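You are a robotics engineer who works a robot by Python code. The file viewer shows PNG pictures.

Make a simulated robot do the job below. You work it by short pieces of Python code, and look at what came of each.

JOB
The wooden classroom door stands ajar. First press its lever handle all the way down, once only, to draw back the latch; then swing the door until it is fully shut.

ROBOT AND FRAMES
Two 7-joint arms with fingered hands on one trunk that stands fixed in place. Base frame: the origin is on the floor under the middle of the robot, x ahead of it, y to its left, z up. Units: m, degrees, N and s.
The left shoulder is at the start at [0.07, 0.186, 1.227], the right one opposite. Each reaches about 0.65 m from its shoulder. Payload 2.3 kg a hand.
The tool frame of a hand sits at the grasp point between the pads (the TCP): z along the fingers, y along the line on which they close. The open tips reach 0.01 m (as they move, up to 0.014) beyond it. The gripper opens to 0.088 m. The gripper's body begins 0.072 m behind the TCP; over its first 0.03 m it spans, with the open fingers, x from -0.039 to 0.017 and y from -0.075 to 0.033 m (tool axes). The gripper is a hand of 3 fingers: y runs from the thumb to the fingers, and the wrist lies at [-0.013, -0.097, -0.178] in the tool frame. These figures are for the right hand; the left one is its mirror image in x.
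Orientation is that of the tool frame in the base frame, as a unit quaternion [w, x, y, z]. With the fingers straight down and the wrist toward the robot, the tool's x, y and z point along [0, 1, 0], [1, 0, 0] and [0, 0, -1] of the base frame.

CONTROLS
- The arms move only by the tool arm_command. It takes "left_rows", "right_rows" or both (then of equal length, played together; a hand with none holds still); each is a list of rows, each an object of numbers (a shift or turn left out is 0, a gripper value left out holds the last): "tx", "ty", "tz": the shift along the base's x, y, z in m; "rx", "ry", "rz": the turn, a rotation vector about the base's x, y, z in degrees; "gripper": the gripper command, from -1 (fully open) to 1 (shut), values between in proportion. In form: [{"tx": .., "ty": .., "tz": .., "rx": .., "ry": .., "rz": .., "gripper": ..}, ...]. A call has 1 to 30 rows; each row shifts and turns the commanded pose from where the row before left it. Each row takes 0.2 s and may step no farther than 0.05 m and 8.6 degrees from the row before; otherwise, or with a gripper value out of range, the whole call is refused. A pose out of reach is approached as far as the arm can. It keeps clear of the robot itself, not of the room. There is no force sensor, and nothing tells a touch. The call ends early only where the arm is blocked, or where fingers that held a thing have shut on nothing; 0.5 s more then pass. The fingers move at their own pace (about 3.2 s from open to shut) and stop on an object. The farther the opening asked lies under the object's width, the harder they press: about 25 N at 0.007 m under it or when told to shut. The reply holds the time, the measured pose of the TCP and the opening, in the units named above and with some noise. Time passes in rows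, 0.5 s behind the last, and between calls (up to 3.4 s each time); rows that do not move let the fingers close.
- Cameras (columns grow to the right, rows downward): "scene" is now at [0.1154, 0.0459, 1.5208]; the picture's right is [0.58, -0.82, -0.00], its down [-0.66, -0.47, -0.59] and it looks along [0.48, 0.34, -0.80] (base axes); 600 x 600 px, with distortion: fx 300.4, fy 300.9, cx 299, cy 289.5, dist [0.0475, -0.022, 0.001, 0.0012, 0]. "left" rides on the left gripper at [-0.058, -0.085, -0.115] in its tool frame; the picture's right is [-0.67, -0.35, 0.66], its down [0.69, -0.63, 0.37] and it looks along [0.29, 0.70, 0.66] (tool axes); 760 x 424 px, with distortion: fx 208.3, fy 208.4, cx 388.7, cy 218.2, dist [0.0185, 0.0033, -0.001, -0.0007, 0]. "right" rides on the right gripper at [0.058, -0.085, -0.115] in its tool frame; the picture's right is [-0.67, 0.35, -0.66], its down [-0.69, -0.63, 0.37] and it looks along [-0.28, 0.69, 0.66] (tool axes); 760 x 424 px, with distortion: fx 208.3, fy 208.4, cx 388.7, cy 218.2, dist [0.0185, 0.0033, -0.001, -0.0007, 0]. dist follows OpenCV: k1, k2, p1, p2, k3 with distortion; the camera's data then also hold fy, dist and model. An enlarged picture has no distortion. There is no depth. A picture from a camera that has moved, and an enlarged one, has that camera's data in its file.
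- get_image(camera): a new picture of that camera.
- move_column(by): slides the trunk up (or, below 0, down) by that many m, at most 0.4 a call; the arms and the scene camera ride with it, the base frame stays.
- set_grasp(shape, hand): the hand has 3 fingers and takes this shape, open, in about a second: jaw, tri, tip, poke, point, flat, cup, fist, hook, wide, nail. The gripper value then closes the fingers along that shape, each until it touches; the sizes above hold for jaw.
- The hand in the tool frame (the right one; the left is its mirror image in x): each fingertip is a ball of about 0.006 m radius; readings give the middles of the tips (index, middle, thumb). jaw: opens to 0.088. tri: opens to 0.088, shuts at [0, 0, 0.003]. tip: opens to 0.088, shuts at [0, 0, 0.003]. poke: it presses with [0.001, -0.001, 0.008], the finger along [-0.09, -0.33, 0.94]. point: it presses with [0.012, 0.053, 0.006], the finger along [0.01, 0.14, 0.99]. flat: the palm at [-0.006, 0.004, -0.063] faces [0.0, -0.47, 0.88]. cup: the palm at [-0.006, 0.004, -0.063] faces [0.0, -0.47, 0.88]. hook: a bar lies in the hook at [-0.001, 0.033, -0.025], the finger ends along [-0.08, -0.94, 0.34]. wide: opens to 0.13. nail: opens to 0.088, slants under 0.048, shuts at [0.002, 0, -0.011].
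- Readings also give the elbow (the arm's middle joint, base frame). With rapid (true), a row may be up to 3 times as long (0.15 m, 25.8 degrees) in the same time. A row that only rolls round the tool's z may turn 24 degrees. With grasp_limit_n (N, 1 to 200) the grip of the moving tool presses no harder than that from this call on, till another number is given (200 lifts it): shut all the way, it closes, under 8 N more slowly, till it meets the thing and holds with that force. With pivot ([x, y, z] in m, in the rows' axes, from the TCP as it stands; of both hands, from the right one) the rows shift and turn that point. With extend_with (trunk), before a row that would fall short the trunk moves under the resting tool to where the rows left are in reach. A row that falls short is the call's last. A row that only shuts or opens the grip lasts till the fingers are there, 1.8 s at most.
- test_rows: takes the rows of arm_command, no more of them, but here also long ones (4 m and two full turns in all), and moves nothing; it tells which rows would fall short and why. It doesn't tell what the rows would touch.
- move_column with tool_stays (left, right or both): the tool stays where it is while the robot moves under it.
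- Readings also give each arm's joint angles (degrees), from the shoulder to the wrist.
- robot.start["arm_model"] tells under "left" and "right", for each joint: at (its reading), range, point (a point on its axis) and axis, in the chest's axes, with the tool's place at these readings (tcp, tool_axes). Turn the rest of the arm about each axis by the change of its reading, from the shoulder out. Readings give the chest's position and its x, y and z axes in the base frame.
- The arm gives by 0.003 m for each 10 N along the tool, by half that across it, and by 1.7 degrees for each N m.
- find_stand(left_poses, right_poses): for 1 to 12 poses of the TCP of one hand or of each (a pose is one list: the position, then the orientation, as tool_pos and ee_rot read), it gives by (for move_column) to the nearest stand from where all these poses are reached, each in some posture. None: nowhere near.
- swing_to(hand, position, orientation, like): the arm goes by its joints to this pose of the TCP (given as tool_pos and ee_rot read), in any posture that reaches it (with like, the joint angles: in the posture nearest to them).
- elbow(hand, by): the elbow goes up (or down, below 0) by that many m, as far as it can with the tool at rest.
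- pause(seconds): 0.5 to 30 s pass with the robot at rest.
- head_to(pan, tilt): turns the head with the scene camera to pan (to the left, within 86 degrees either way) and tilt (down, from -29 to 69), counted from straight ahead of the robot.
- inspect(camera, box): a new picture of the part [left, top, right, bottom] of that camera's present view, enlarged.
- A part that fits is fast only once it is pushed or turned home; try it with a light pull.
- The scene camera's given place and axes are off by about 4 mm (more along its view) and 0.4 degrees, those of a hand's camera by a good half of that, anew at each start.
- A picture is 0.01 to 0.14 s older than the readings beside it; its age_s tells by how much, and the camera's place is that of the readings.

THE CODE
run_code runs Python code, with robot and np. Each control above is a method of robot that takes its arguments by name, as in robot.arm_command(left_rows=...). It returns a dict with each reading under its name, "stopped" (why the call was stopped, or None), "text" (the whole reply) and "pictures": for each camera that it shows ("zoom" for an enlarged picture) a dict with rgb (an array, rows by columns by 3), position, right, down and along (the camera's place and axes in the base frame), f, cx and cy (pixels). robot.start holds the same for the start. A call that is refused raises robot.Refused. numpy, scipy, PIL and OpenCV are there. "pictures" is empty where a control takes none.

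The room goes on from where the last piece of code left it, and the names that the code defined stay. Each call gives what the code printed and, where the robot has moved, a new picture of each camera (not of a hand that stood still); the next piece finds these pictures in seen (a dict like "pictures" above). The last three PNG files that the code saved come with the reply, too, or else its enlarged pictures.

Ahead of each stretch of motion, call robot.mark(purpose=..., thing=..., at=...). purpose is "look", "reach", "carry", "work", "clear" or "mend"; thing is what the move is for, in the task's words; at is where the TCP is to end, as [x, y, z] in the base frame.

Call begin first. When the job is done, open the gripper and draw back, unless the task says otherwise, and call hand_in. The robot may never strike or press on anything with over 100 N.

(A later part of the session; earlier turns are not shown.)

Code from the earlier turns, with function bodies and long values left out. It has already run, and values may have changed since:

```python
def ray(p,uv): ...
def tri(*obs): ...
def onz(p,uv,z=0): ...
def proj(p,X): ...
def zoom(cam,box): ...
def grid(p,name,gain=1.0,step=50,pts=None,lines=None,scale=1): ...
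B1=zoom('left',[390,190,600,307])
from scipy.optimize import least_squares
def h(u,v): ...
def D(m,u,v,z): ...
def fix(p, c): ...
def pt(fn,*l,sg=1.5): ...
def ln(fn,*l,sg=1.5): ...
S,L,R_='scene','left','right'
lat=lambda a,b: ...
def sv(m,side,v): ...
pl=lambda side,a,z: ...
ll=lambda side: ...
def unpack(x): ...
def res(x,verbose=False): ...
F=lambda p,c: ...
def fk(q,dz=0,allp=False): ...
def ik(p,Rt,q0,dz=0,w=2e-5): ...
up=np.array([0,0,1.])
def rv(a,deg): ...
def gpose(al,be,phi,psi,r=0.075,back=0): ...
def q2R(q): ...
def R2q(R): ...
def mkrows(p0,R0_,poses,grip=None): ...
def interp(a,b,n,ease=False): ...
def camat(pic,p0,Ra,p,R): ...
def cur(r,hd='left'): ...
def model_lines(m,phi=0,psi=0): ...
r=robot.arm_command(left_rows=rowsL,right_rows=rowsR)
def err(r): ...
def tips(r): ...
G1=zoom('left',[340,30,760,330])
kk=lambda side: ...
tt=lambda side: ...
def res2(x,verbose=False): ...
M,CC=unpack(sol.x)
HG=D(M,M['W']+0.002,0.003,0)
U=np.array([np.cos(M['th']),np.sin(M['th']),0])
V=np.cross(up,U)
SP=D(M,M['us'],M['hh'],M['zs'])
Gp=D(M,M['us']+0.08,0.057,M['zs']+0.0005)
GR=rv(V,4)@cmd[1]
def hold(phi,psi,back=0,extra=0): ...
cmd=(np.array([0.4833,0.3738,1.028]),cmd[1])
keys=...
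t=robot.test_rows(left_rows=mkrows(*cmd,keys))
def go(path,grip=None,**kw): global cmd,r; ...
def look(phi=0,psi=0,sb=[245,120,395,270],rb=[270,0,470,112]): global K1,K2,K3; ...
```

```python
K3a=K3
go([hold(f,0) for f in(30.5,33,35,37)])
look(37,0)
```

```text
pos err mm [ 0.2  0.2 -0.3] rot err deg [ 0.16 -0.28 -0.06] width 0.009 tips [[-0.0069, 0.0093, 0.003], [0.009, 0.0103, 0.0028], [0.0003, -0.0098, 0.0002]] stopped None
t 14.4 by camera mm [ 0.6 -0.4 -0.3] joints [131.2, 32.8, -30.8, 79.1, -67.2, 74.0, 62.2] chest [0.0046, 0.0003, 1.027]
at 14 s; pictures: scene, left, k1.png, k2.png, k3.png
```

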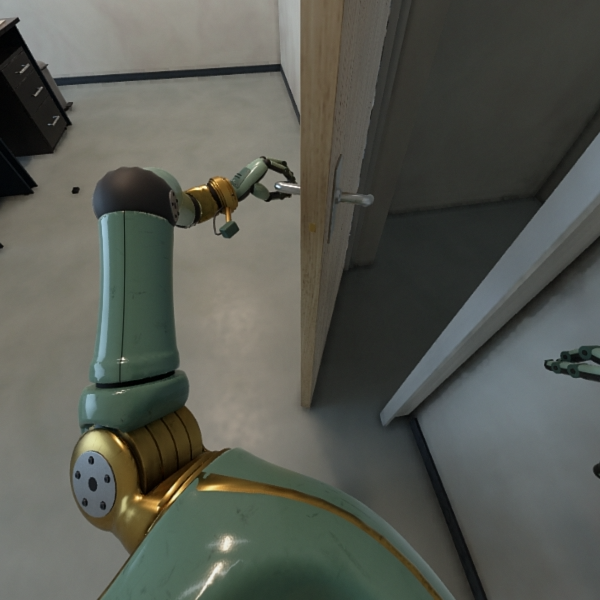

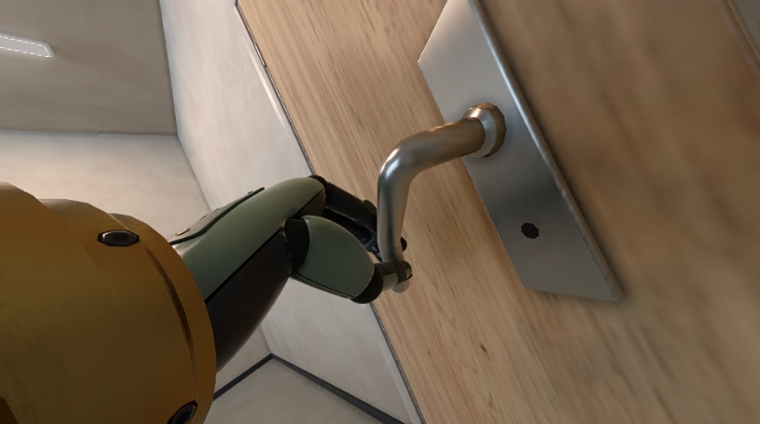

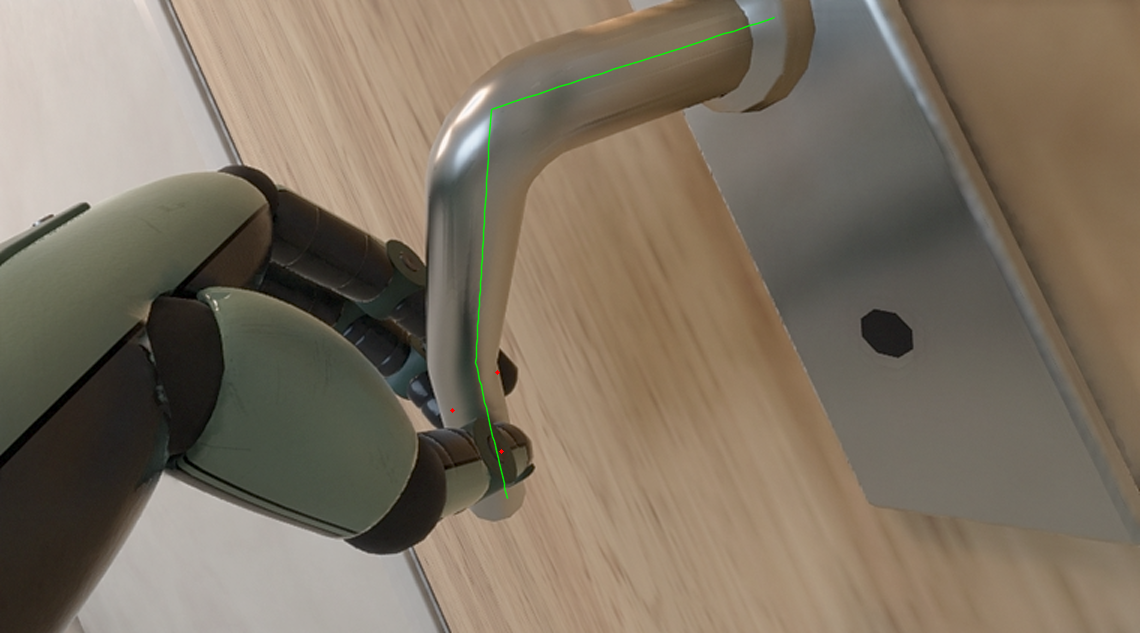

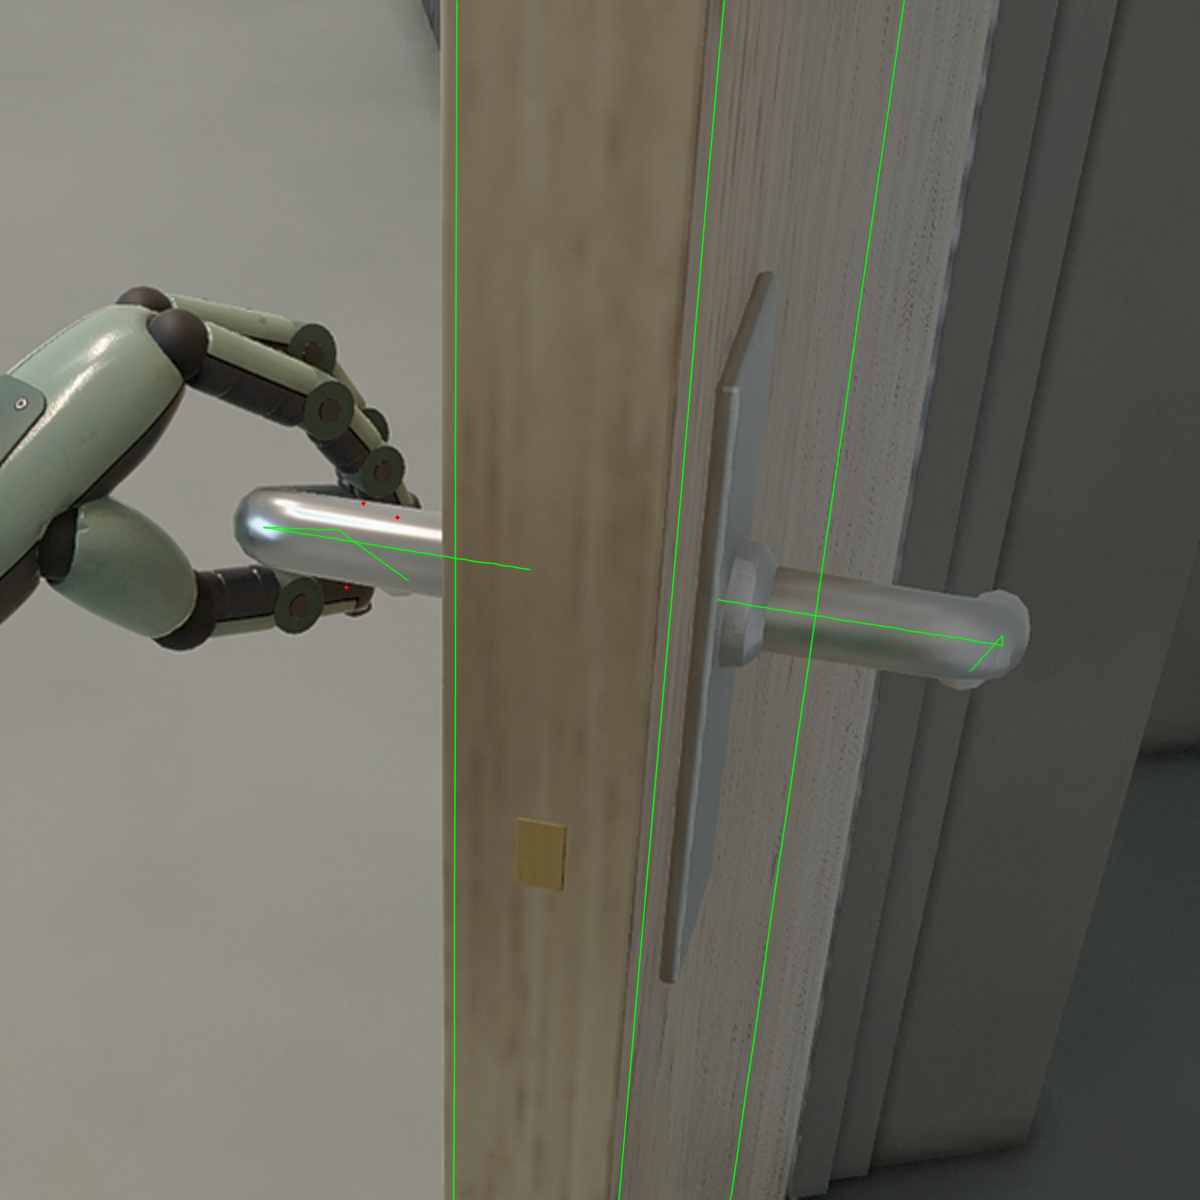

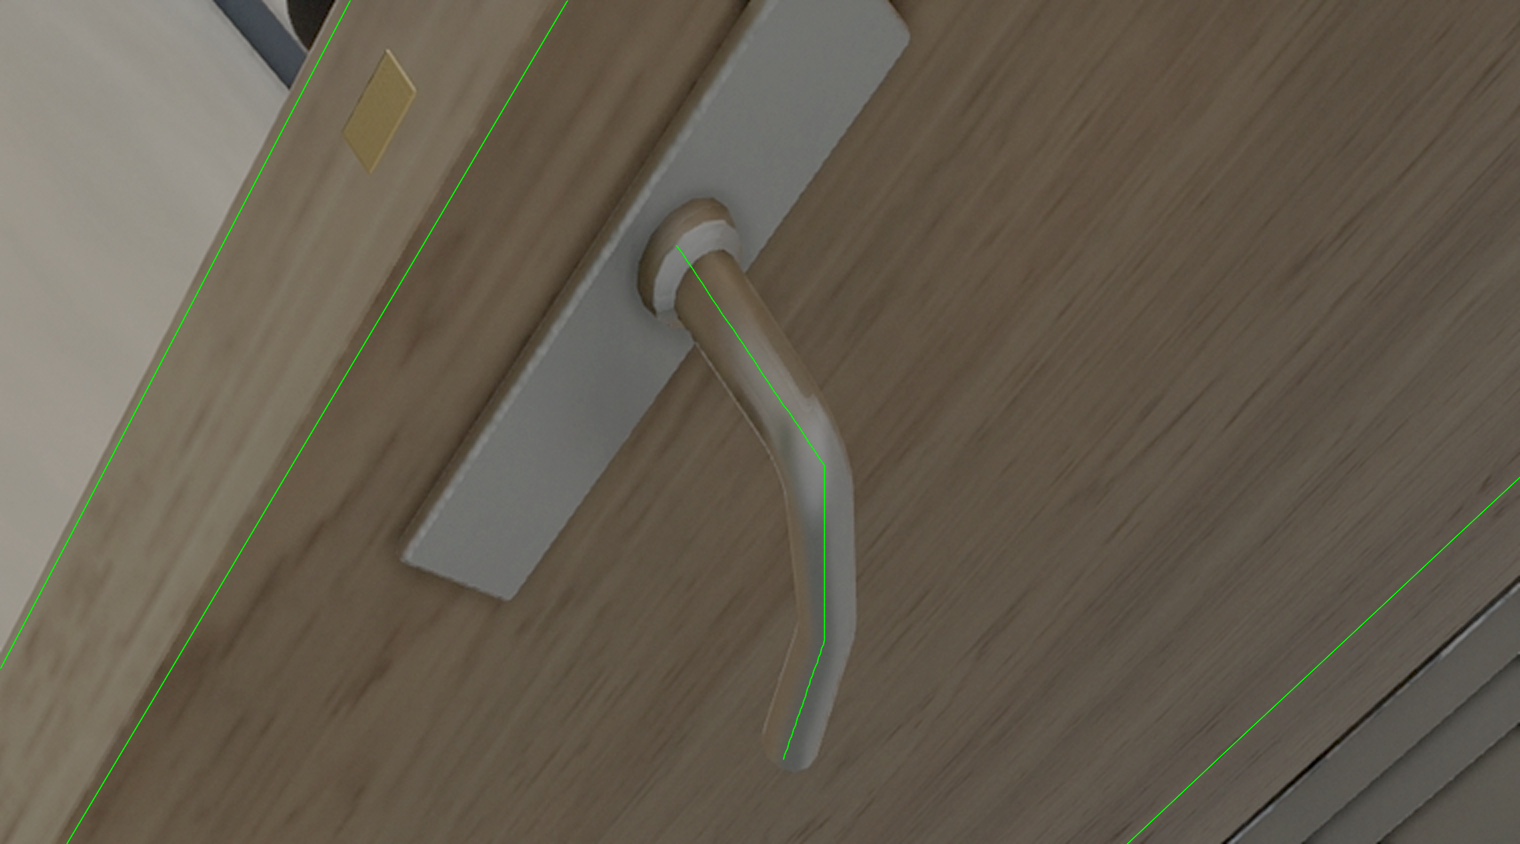

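```python
K3b=K3
def lever_angle(K,c0,c1,tip):
    q=F(K,R_)
    def f(x):
        Rd=rv(up,x[1]);T=lambda X:HG+Rd@(X-HG)+np.array([0,0,x[2]])
        return np.r_[proj(q,T(pl(-1,-1,'pz0')(M)))-h(*c0),proj(q,T(pl(-1,1,'pz0')(M)))-h(*c1),proj(q,T(SP+rv(V,x[0])@(tt(-1)(M)-SP)))-h(*tip)]
    o=least_squares(f,[30,0,0],x_scale=[1,1,.001]);return o.x,np.round(o.fun,1)
print(lever_angle(K3a,(409,566),(515,607),(841,717)),lever_angle(K3b,(402,559),(509,601),(790,744)))
go([hold(f,0) for f in(38.5,40,41)])
look(41,0)
```

```text
(array([26.7592,  0.0205,  0.0005]), array([-0.2,  0.2, -0.3, -0.7,  0.5,  0.7])) (array([34.9044, -0.1968,  0.0002]), array([-0.1,  0.2, -0.2, -0.6,  0.3,  0.5]))
pos err mm [-0.5 -0.6 -0.3] rot err deg [ 0.41 -0.06  0.22] width 0.009 tips [[-0.0069, 0.0093, 0.003], [0.009, 0.0103, 0.0028], [0.0003, -0.0098, 0.0002]] stopped None
t 15.3 by camera mm [ 0.2 -0.3  2. ] joints [132.3, 31.3, -32.4, 80.3, -68.8, 72.0, 66.0] chest [0.0046, 0.0005, 1.027]
at 15 s; pictures: scene, left, k1.png, k2.png, k3.png
```

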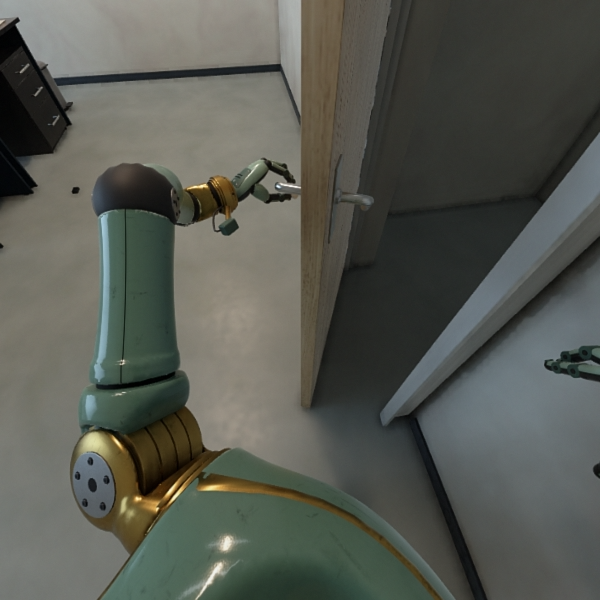

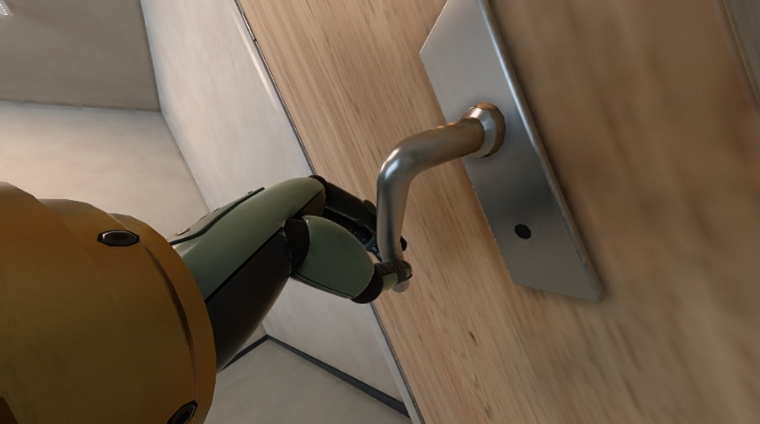

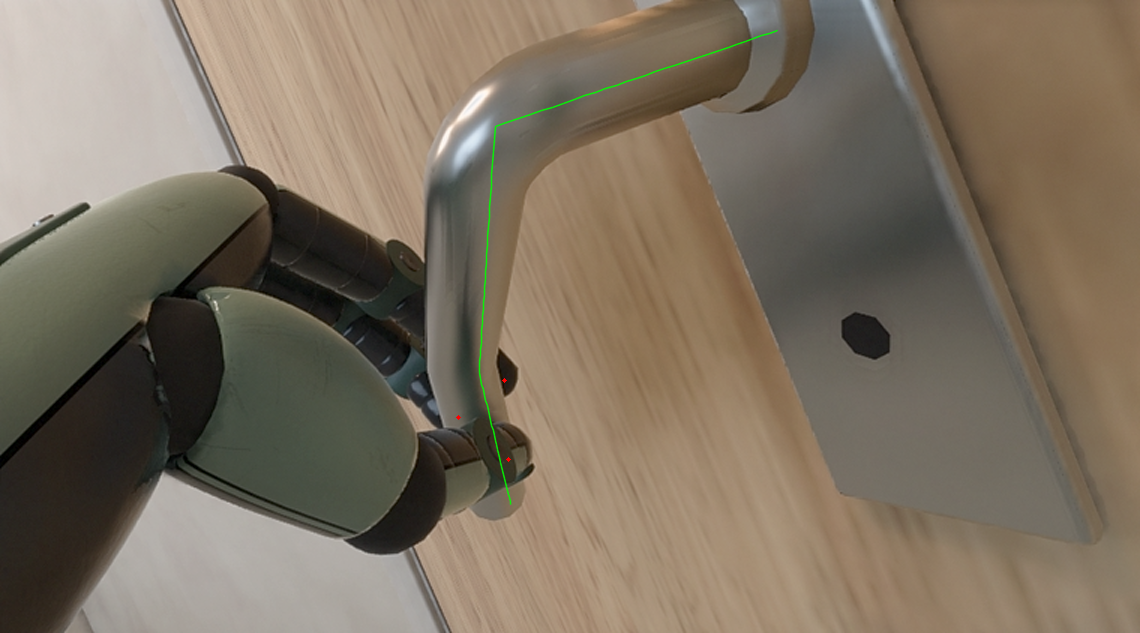

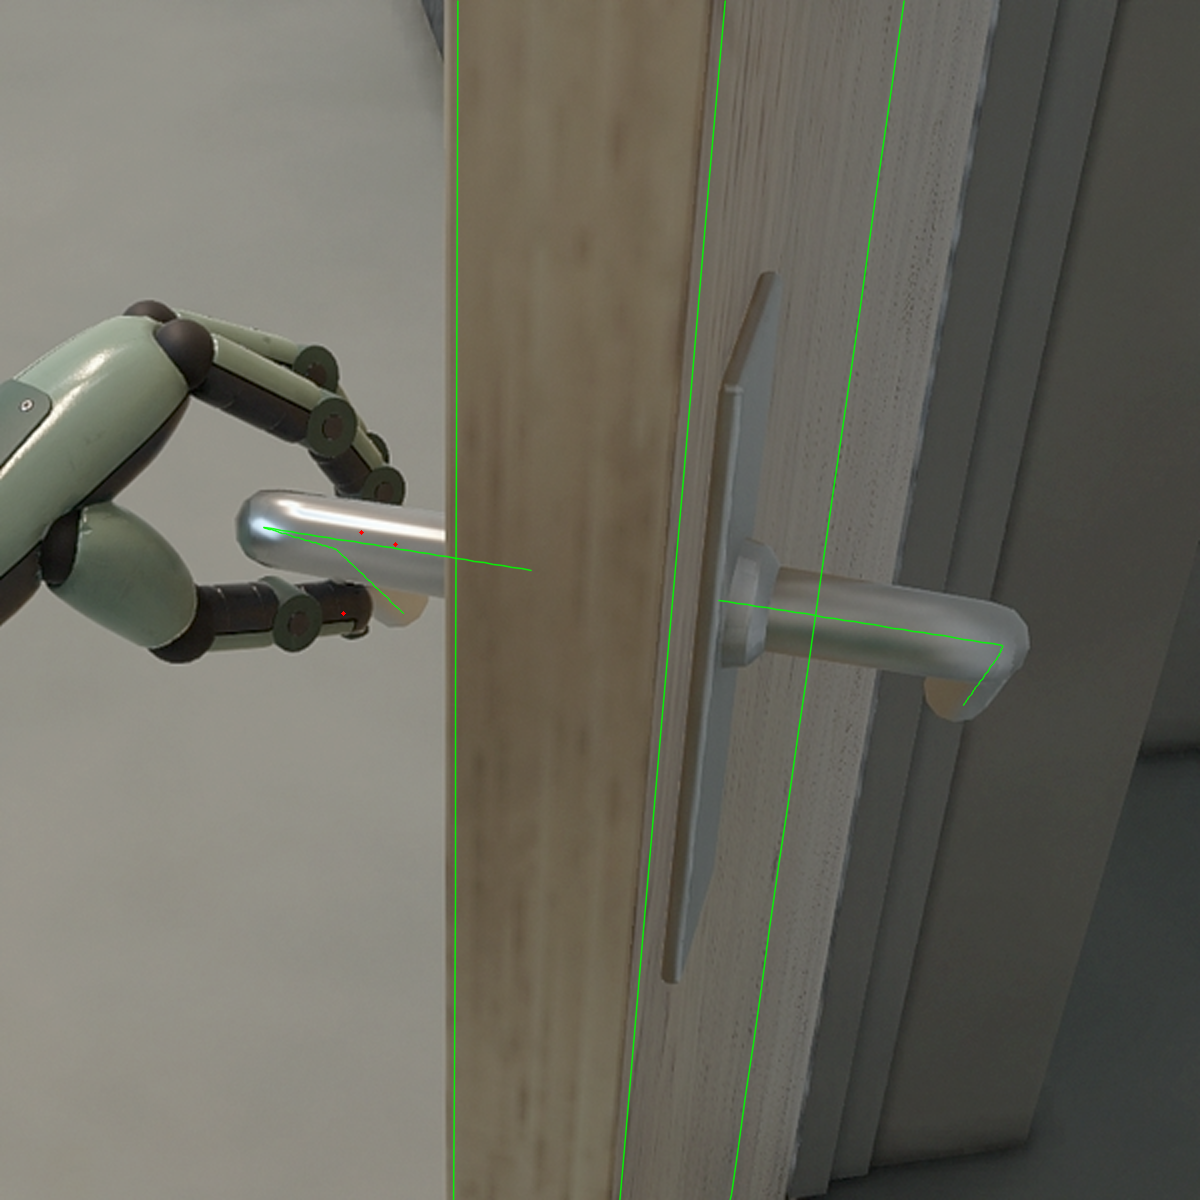

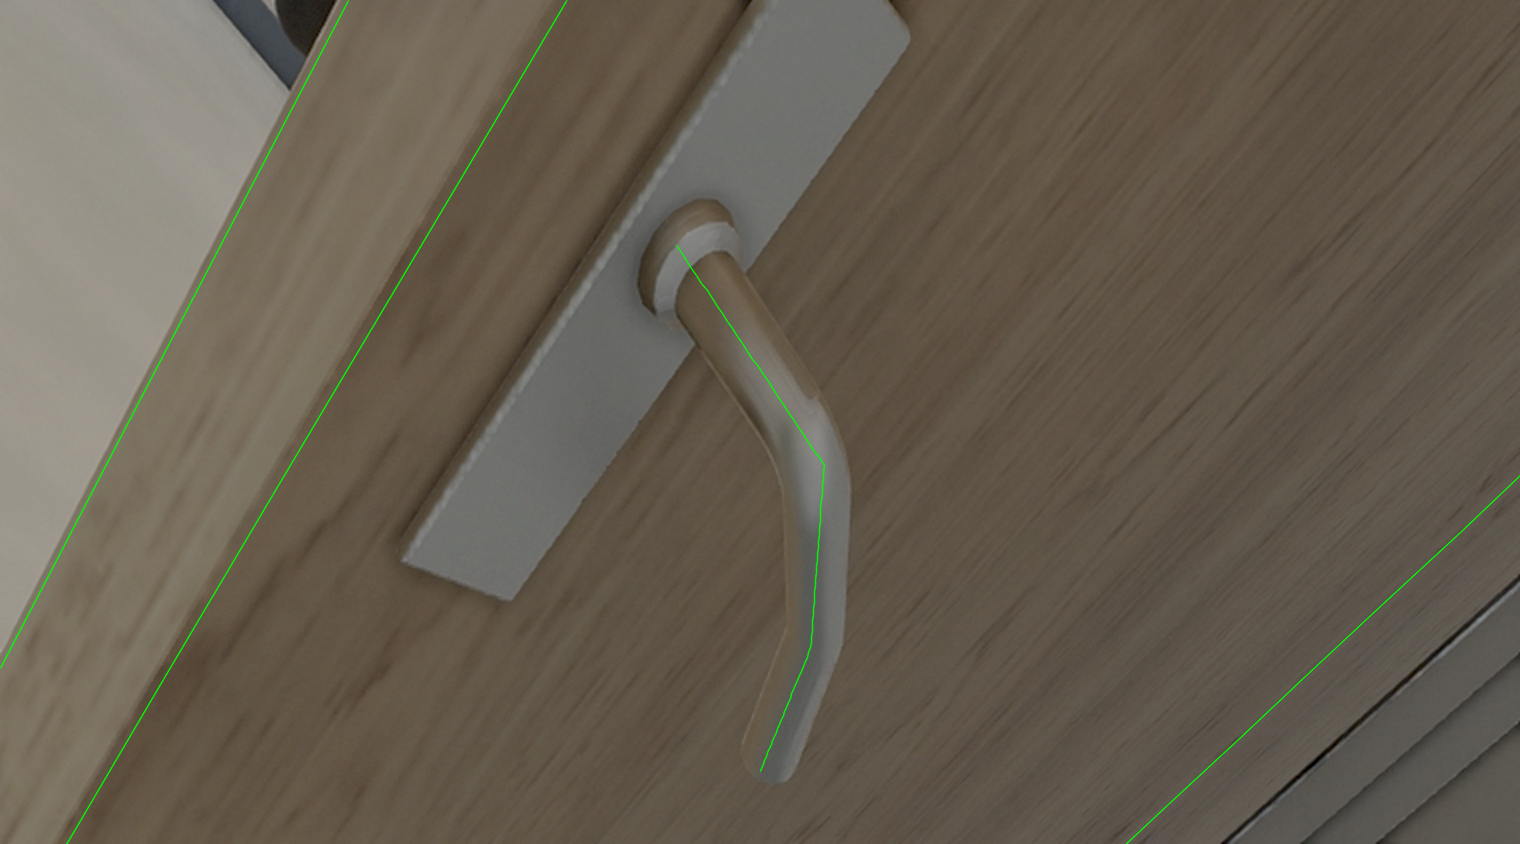

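```python
K3c=K3
print(lever_angle(K3c,(402,560),(510,602),(769,757)))
go([hold(f,0) for f in(42.5,44,45)])
look(45,0)
```

```text
(array([38.6275, -0.1626,  0.0002]), array([ 0.2,  0.2, -0.5, -0.7,  0.3,  0.6]))
pos err mm [ 1.4 -2.1 -0.2] rot err deg [ 0.19  0.3  -0.19] width 0.0025 tips [[-0.0047, 0.0065, 0.003], [0.0095, -0.0012, -0.0006], [-0.0048, 0.0012, -0.0024]] stopped None
t 16.4 by camera mm [ 0.9 -3.6 -1.3] joints [132.7, 30.1, -33.7, 80.3, -71.2, 70.8, 71.0] chest [0.0046, -0.0, 1.027]
at 16 s; pictures: scene, left, k1.png, k2.png, k3.png
```

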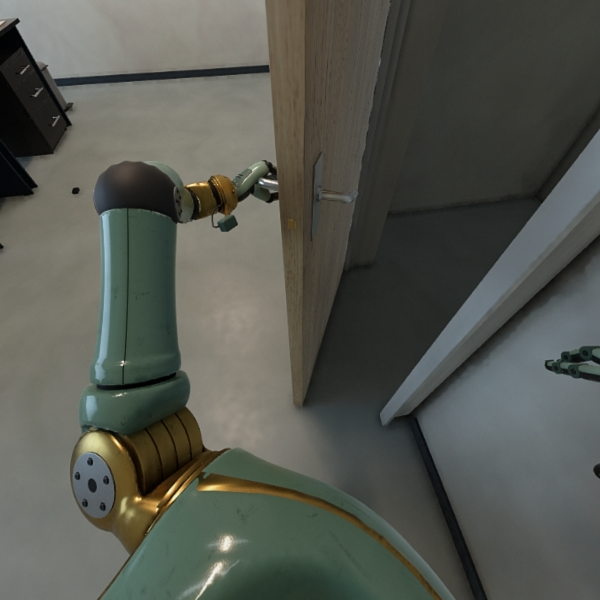

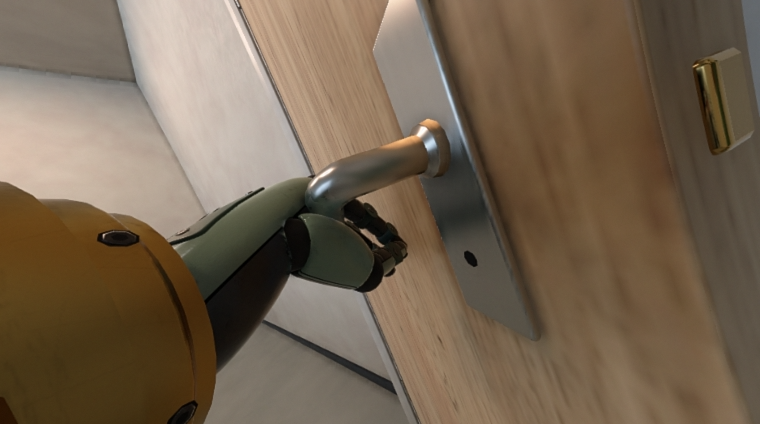

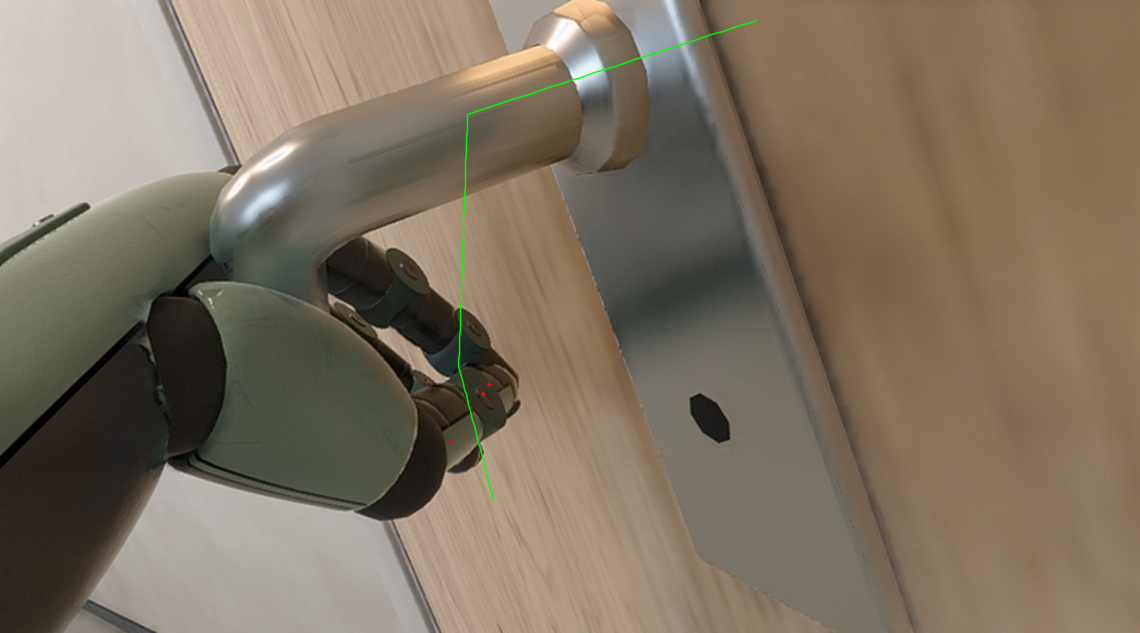

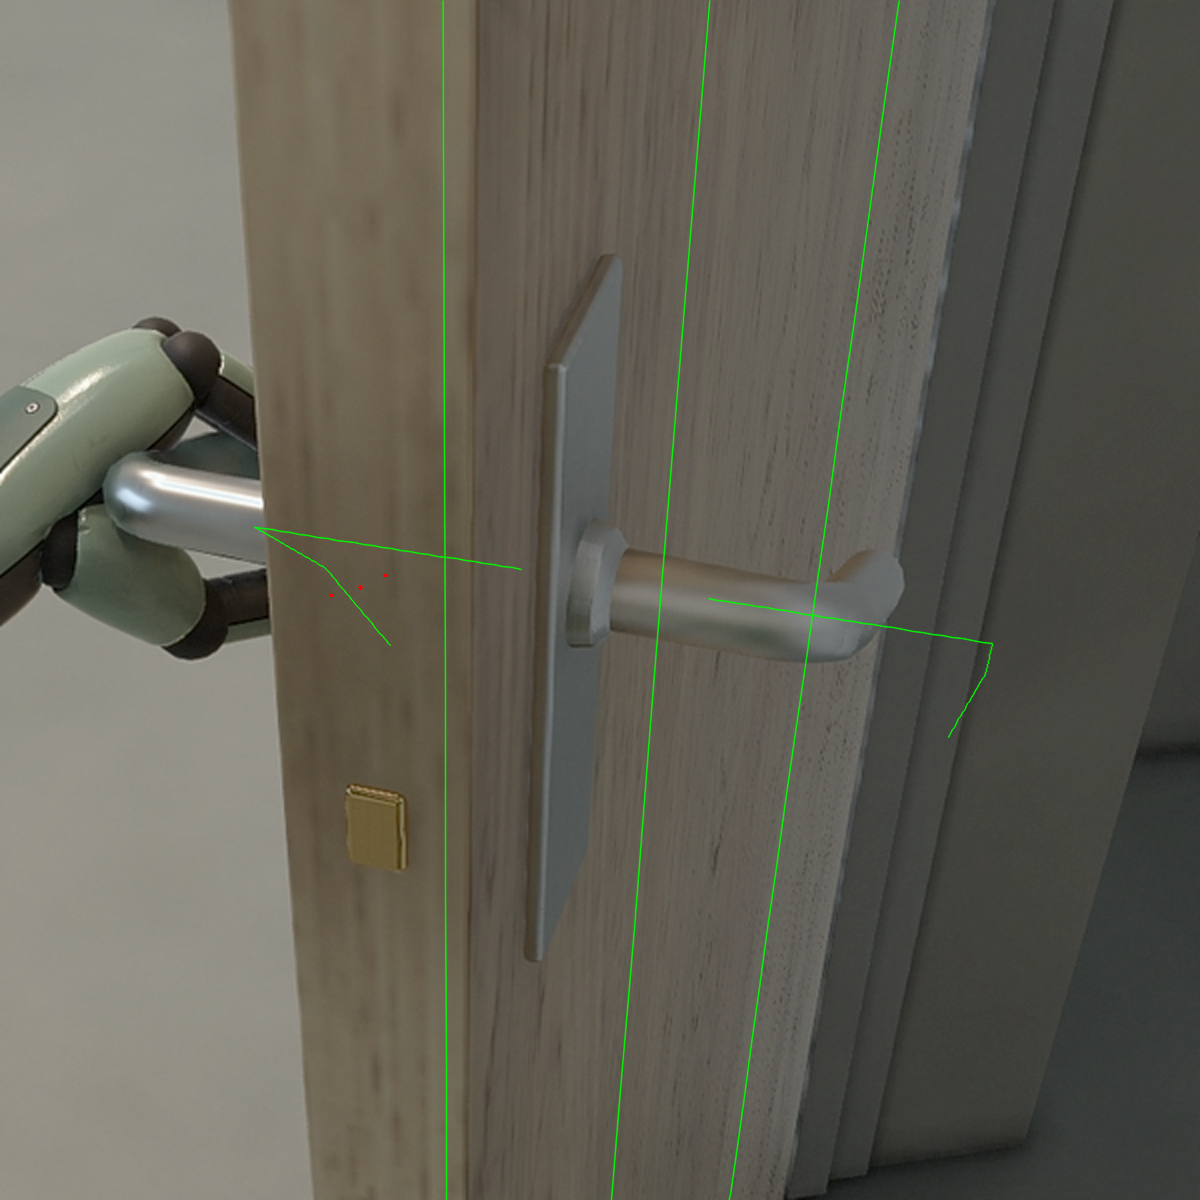

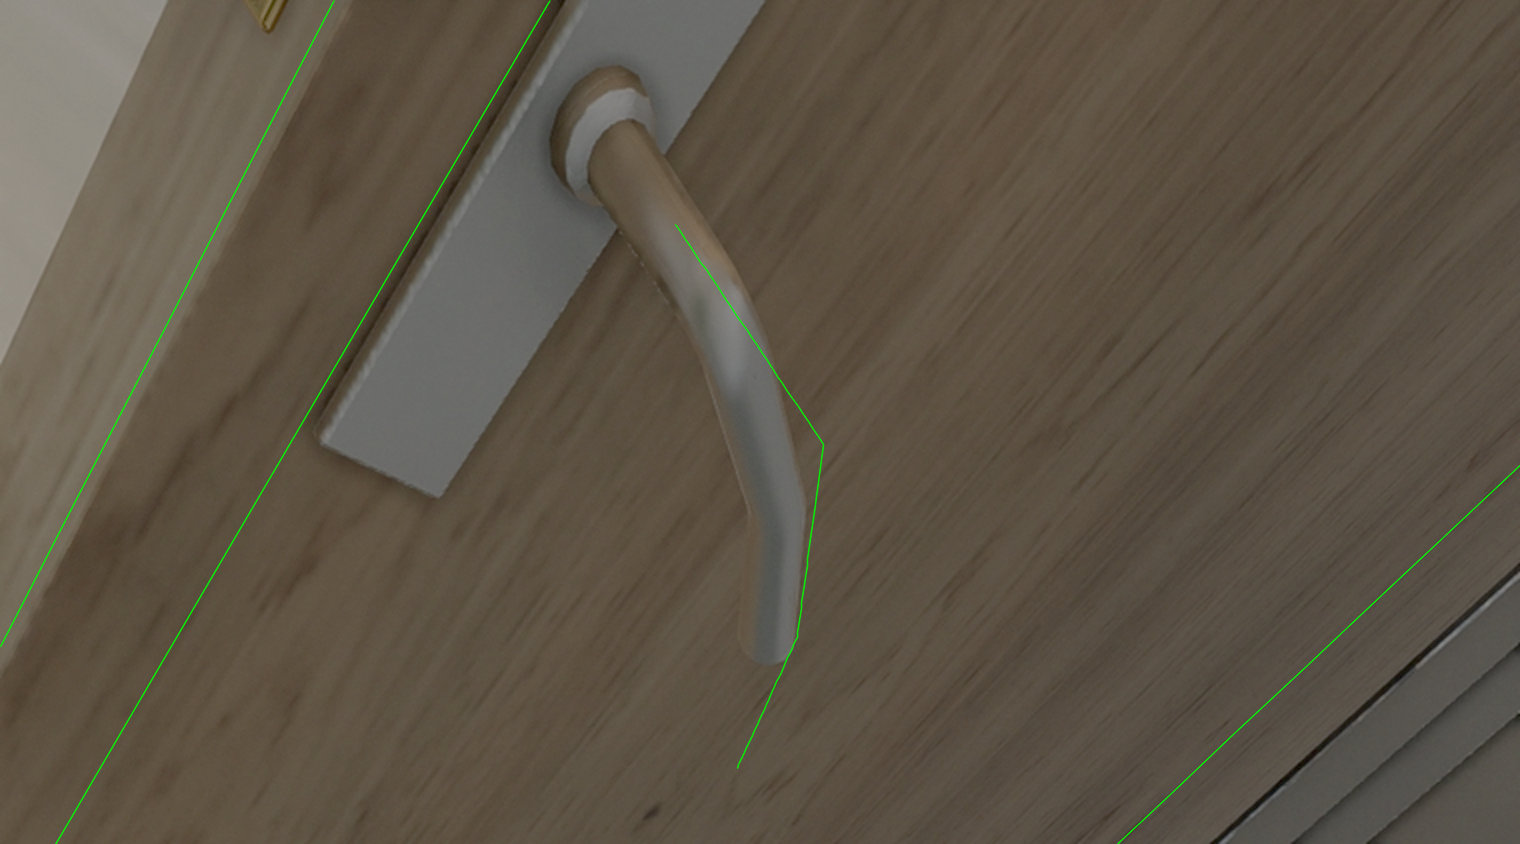

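```python
K3d=K3
print(lever_angle(K3d,(320,441),(439,499),(768,636)))
N1=zoom('left',[620,10,760,190]);grid(F(N1,L),'n1.png',1.4,scale=2)
N2=zoom('left',[230,110,500,320]);grid(F(N2,L),'n2.png',1.7,scale=2,lines=model_lines(M,28,-3)[:1])
N3=zoom('right',[270,0,470,112]);grid(F(N3,R_),'n3.png',1.8,scale=2)
print(N1['f'],N1['position'],N3['position'],K3c['position'],K3d['position'])
```

```text
(array([28.4375, -2.5119, -0.002 ]), array([ 0.2,  0.5, -0.6, -1. ,  0.4,  0.5]))
510.9 [0.3671 0.3465 1.0073] [ 0.2321 -0.1518  1.0966] [ 0.2318 -0.1486  1.0986] [ 0.2321 -0.1518  1.0966]
at 16 s; pictures: n1.png, n2.png, n3.png
```

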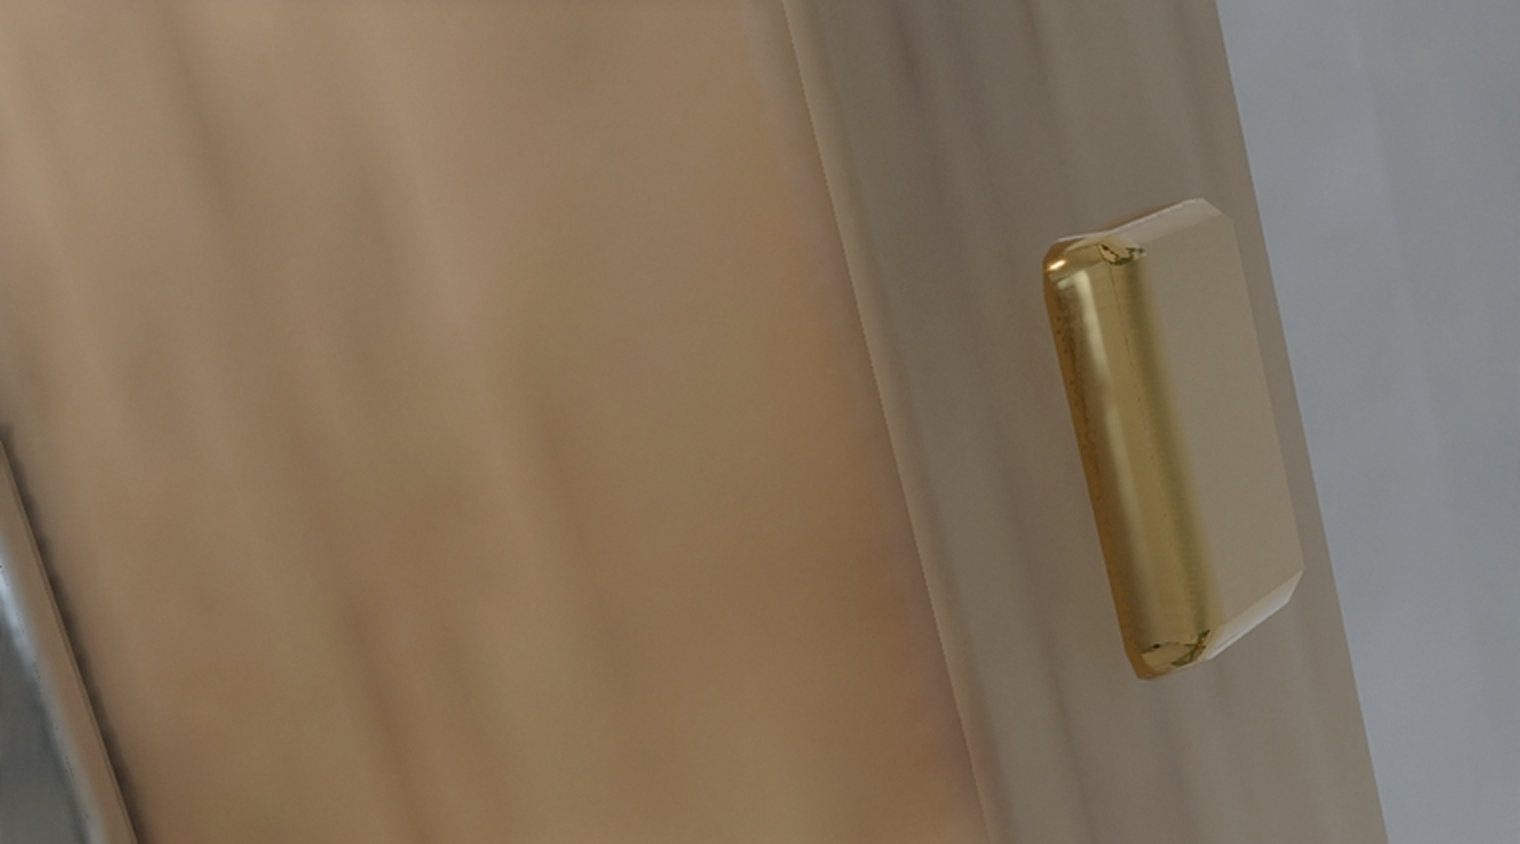

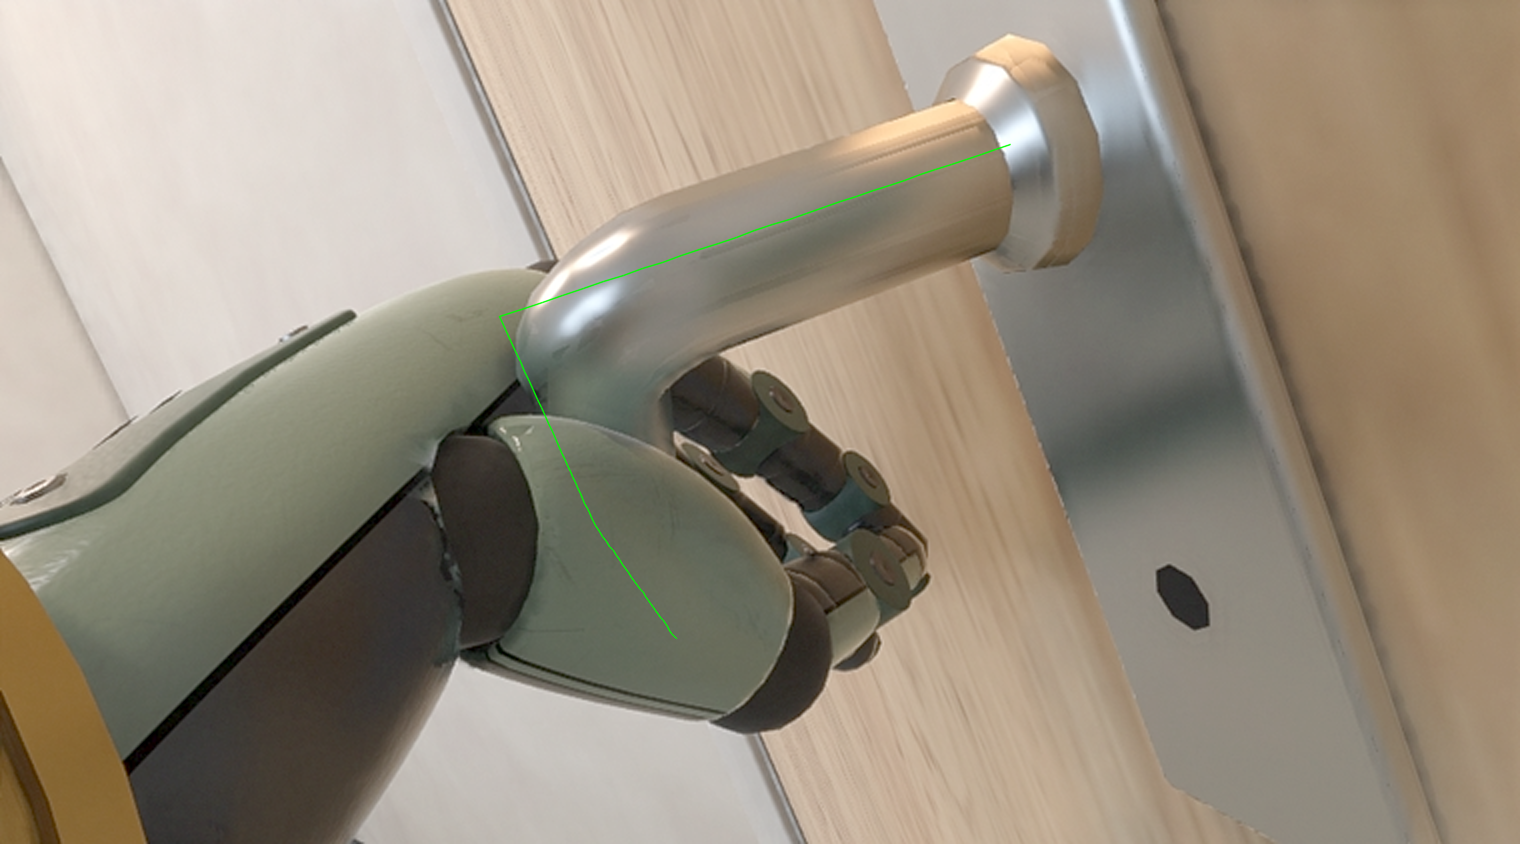

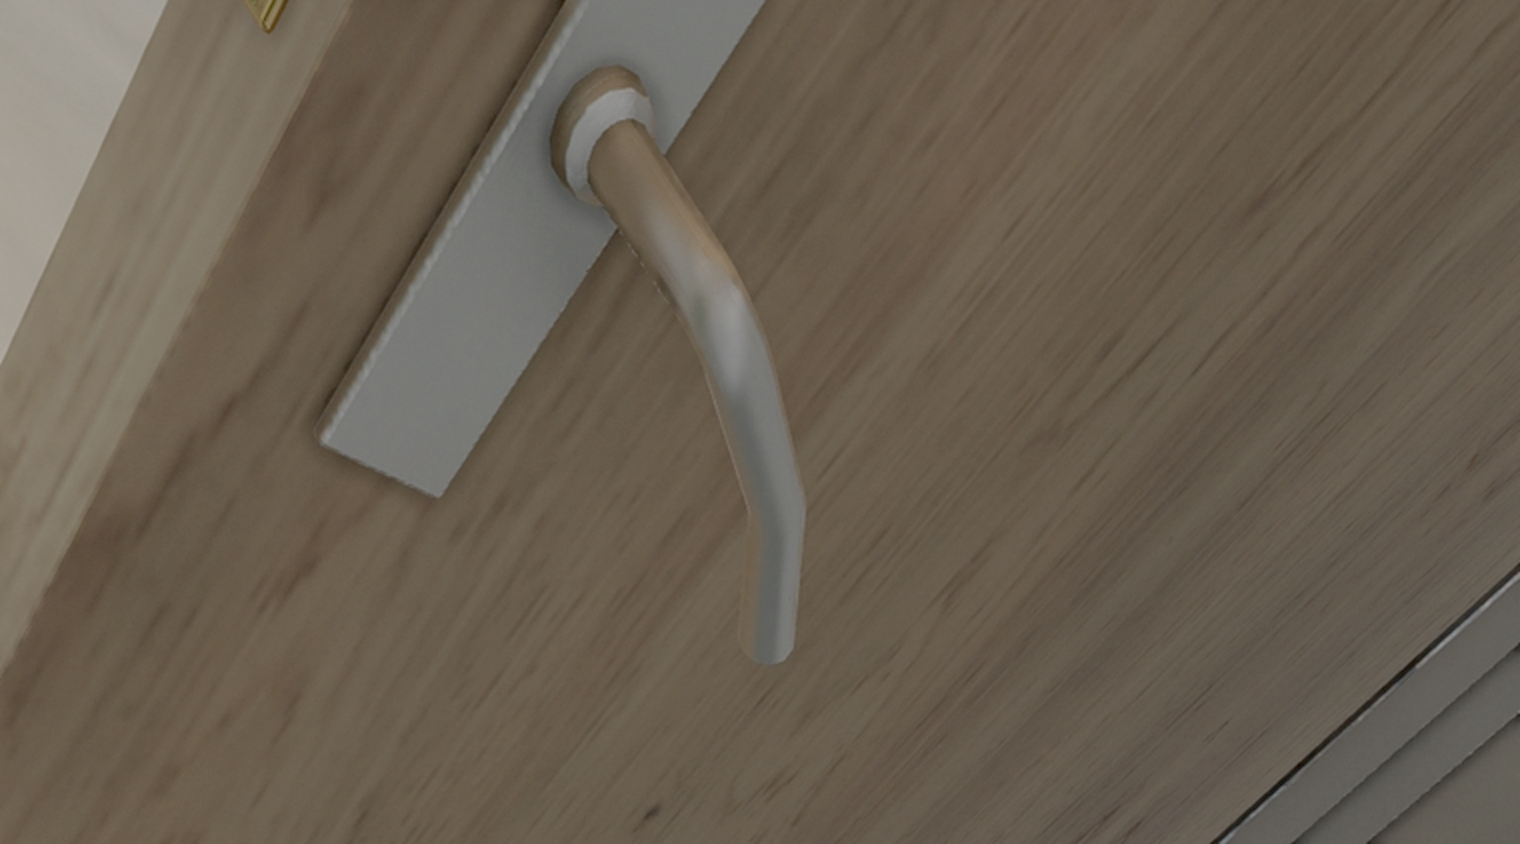

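```python
def onplane(p,uv,X,n):
    o,d=ray(p,uv);return o+d*((X-o)@n)/(d@n)
def doorc(X,psi):
    Y=HG+rv(up,-psi)@(X-HG)-D(M,0,0,0);return np.array([Y@U,Y@V,Y[2]])
q=F(K3a,R_);a=proj(q,D(M,0,-0.02,1.0008));b=proj(q,D(M,-0.011,-0.02,1.0008));print('px per 11 mm',2*(a-b),2*np.linalg.norm(a-b),2*a,2*b)
q=F(G1,L)
for uv in[(974,131),(1104,146),(1003,66),(1150,70),(1025,53),(1186,57)]: print('G1',uv,doorc(onplane(q,h(*uv),D(M,0,-0.0142,0),V),0))
# close view now
q=F(N1,L)
for psi in(-2.5,-2.7):
    T=lambda X:HG+rv(up,psi)@(X-HG);Un=rv(up,psi)@U
    print(psi,[np.round(1000*doorc(onplane(q,h(*uv),T(D(M,0,0,0)),Un),psi),1) for uv in[(885,420),(1302,420),(1044,275),(1125,650),(1085,460)]])
    for lp in(0.002,0.003): print('  ',lp,[np.round(1000*doorc(onplane(q,h(*uv),T(D(M,-lp,0,0)),Un),psi),1) for uv in[(1146,252),(1233,220),(1303,570),(1224,622)]])
psi0=-2.6
lv=model_lines(M,28.4,psi0)[0]
for a,b in zip(lv[1:-1],lv[2:]):
    for t in np.linspace(0,1,5): print('lever in tool',cmd[1].T@(a+(b-a)*t-cmd[0]))
print('tips in door frame',[doorc(t,psi0) for t in tips(r)],'camera',doorc(N1['position'],psi0))
print('jamb radius',np.linalg.norm(np.array([M['jx'],M['jy'],0])-HG),'door radius',np.linalg.norm(D(M,0,0,0)-HG), 'casing in shut door frame',doorc(np.array([M['jx'],M['jy'],0]),24.93))
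```

```text
px per 11 mm [40.0238 28.0586] 48.87938246981213 [384.2293 124.1037] [344.2055  96.045 ]
G1 (974, 131) [-0.0008 -0.0142  1.0092]
G1 (1104, 146) [-0.0011 -0.0142  0.9909]
G1 (1003, 66) [-0.0099 -0.0142  1.0097]
G1 (1150, 70) [-0.0106 -0.0142  0.9912]
G1 (1025, 53) [-0.0117 -0.0142  1.0076]
G1 (1186, 57) [-0.0122 -0.0142  0.9883]
-2.5 [array([  -0. ,   -3.8, 1004.8]), array([ -0. , -47.1, 995.4]), array([  -0. ,  -20.7, 1008.1]), array([ -0. , -20.2, 989.8]), array([ -0. , -20.6, 999.2])]
   0.002 [array([  -2. ,  -23.6, 1007.3]), array([  -2. ,  -34. , 1007.2]), array([ -2. , -33.6, 989.4]), array([ -2. , -23.3, 989.6])]
   0.003 [array([  -3. ,  -19.4, 1007.3]), array([  -3. ,  -29.3, 1007.2]), array([ -3. , -29. , 990.3]), array([ -3. , -19.1, 990.4])]
-2.7 [array([   0. ,   -6.4, 1004.8]), array([  0. , -48.9, 995.5]), array([   0. ,  -23.1, 1008.1]), array([  0. , -22.6, 989.9]), array([  0. , -23. , 999.2])]
   0.002 [array([  -2. ,  -25.9, 1007.3]), array([  -2. ,  -36.1, 1007.2]), array([ -2. , -35.8, 989.5]), array([ -2. , -25.7, 989.7])]
   0.003 [array([  -3. ,  -21.8, 1007.3]), array([  -3. ,  -31.5, 1007.2]), array([ -3. , -31.2, 990.4]), array([ -3. , -21.5, 990.5])]
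lever in tool [-0.0276 -0.0095 -0.0796]
lever in tool [-0.0177 -0.0032 -0.0693]
lever in tool [-0.0079  0.003  -0.059 ]
lever in tool [ 0.002   0.0092 -0.0488]
lever in tool [ 0.0119  0.0154 -0.0385]
lever in tool [ 0.0119  0.0154 -0.0385]
lever in tool [ 0.02    0.0186 -0.0274]
lever in tool [ 0.0281  0.0217 -0.0163]
lever in tool [ 0.0362  0.0249 -0.0053]
lever in tool [0.0443 0.028  0.0058]
tips in door frame [array([0.1209, 0.018 , 0.9692]), array([0.1207, 0.0322, 0.9606]), array([0.1146, 0.0222, 0.9693])] camera [-0.0259  0.0648  1.0073]
jamb radius 0.792791907737992 door radius 0.7823027447168319 casing in shut door frame [-0.0104  0.0121  0.    ]
at 16 s; pictures: none, as the robot has not moved
```

```python
for uv in[(1258,158),(1247,146),(1224,90)]: print('frame step',doorc(onz(F(B1,L),h(*uv)),24.93))
C0=cmd;SP0=HG+rv(up,psi0)@(SP-HG);V0=rv(up,psi0)@V
def hold2(dphi,psi,back=0):
    p=C0[0]-back*C0[1][:,2];Rl=rv(V0,dphi);Rd=rv(up,psi-psi0)
    return HG+Rd@(SP0+Rl@(p-SP0)-HG),Rd@Rl@C0[1]
keys=[hold2(0,f) for f in(2,7,12,17,22,25.5)]+[hold2(f,25.5) for f in(-15,-30,-36)]+[hold2(-36,25.5,0.1)]
t=robot.test_rows(left_rows=mkrows(*cmd,keys));print(t['text'])
if 'every row is in reach' in t['text']:
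    robot.mark(purpose='work',thing='door: swing it shut with the lever held down',at=[float(v) for v in hold2(0,25)[0]])
    n=22;ts=0.5-0.5*np.cos(np.pi*np.arange(1,n+1)/n)
    go([hold2(0,psi0+(22.3-psi0)*x) for x in ts])
    look(28.4,22.3,sb=[400,130,590,320],rb=[330,70,560,230])
```

```text
frame step [-0.0086  0.011   0.    ]
frame step [-0.0027  0.0012  0.    ]
frame step [ 0.0099 -0.0442  0.    ]
every row is in reach
left fingertips at the last pose, as now bent (base frame): [[0.598, 0.076, 1.039], [0.591, 0.089, 1.031], [0.592, 0.075, 1.036]]
pos err mm [ 1.4 -3.2 -1.2] rot err deg [ 0.32  0.13 -0.61] width 0.0 tips [[-0.0058, 0.0071, 0.0041], [0.0072, -0.0066, -0.0019], [-0.0037, 0.0035, -0.0011]] stopped None
t 21.4 by camera mm [ 2.5 -4.3 -0.1] joints [122.7, -15.5, -1.1, 70.6, 30.6, 32.9, 10.1] chest [0.0054, -0.001, 1.0261]
at 21 s; pictures: scene, left, k1.png, k2.png, k3.png
```

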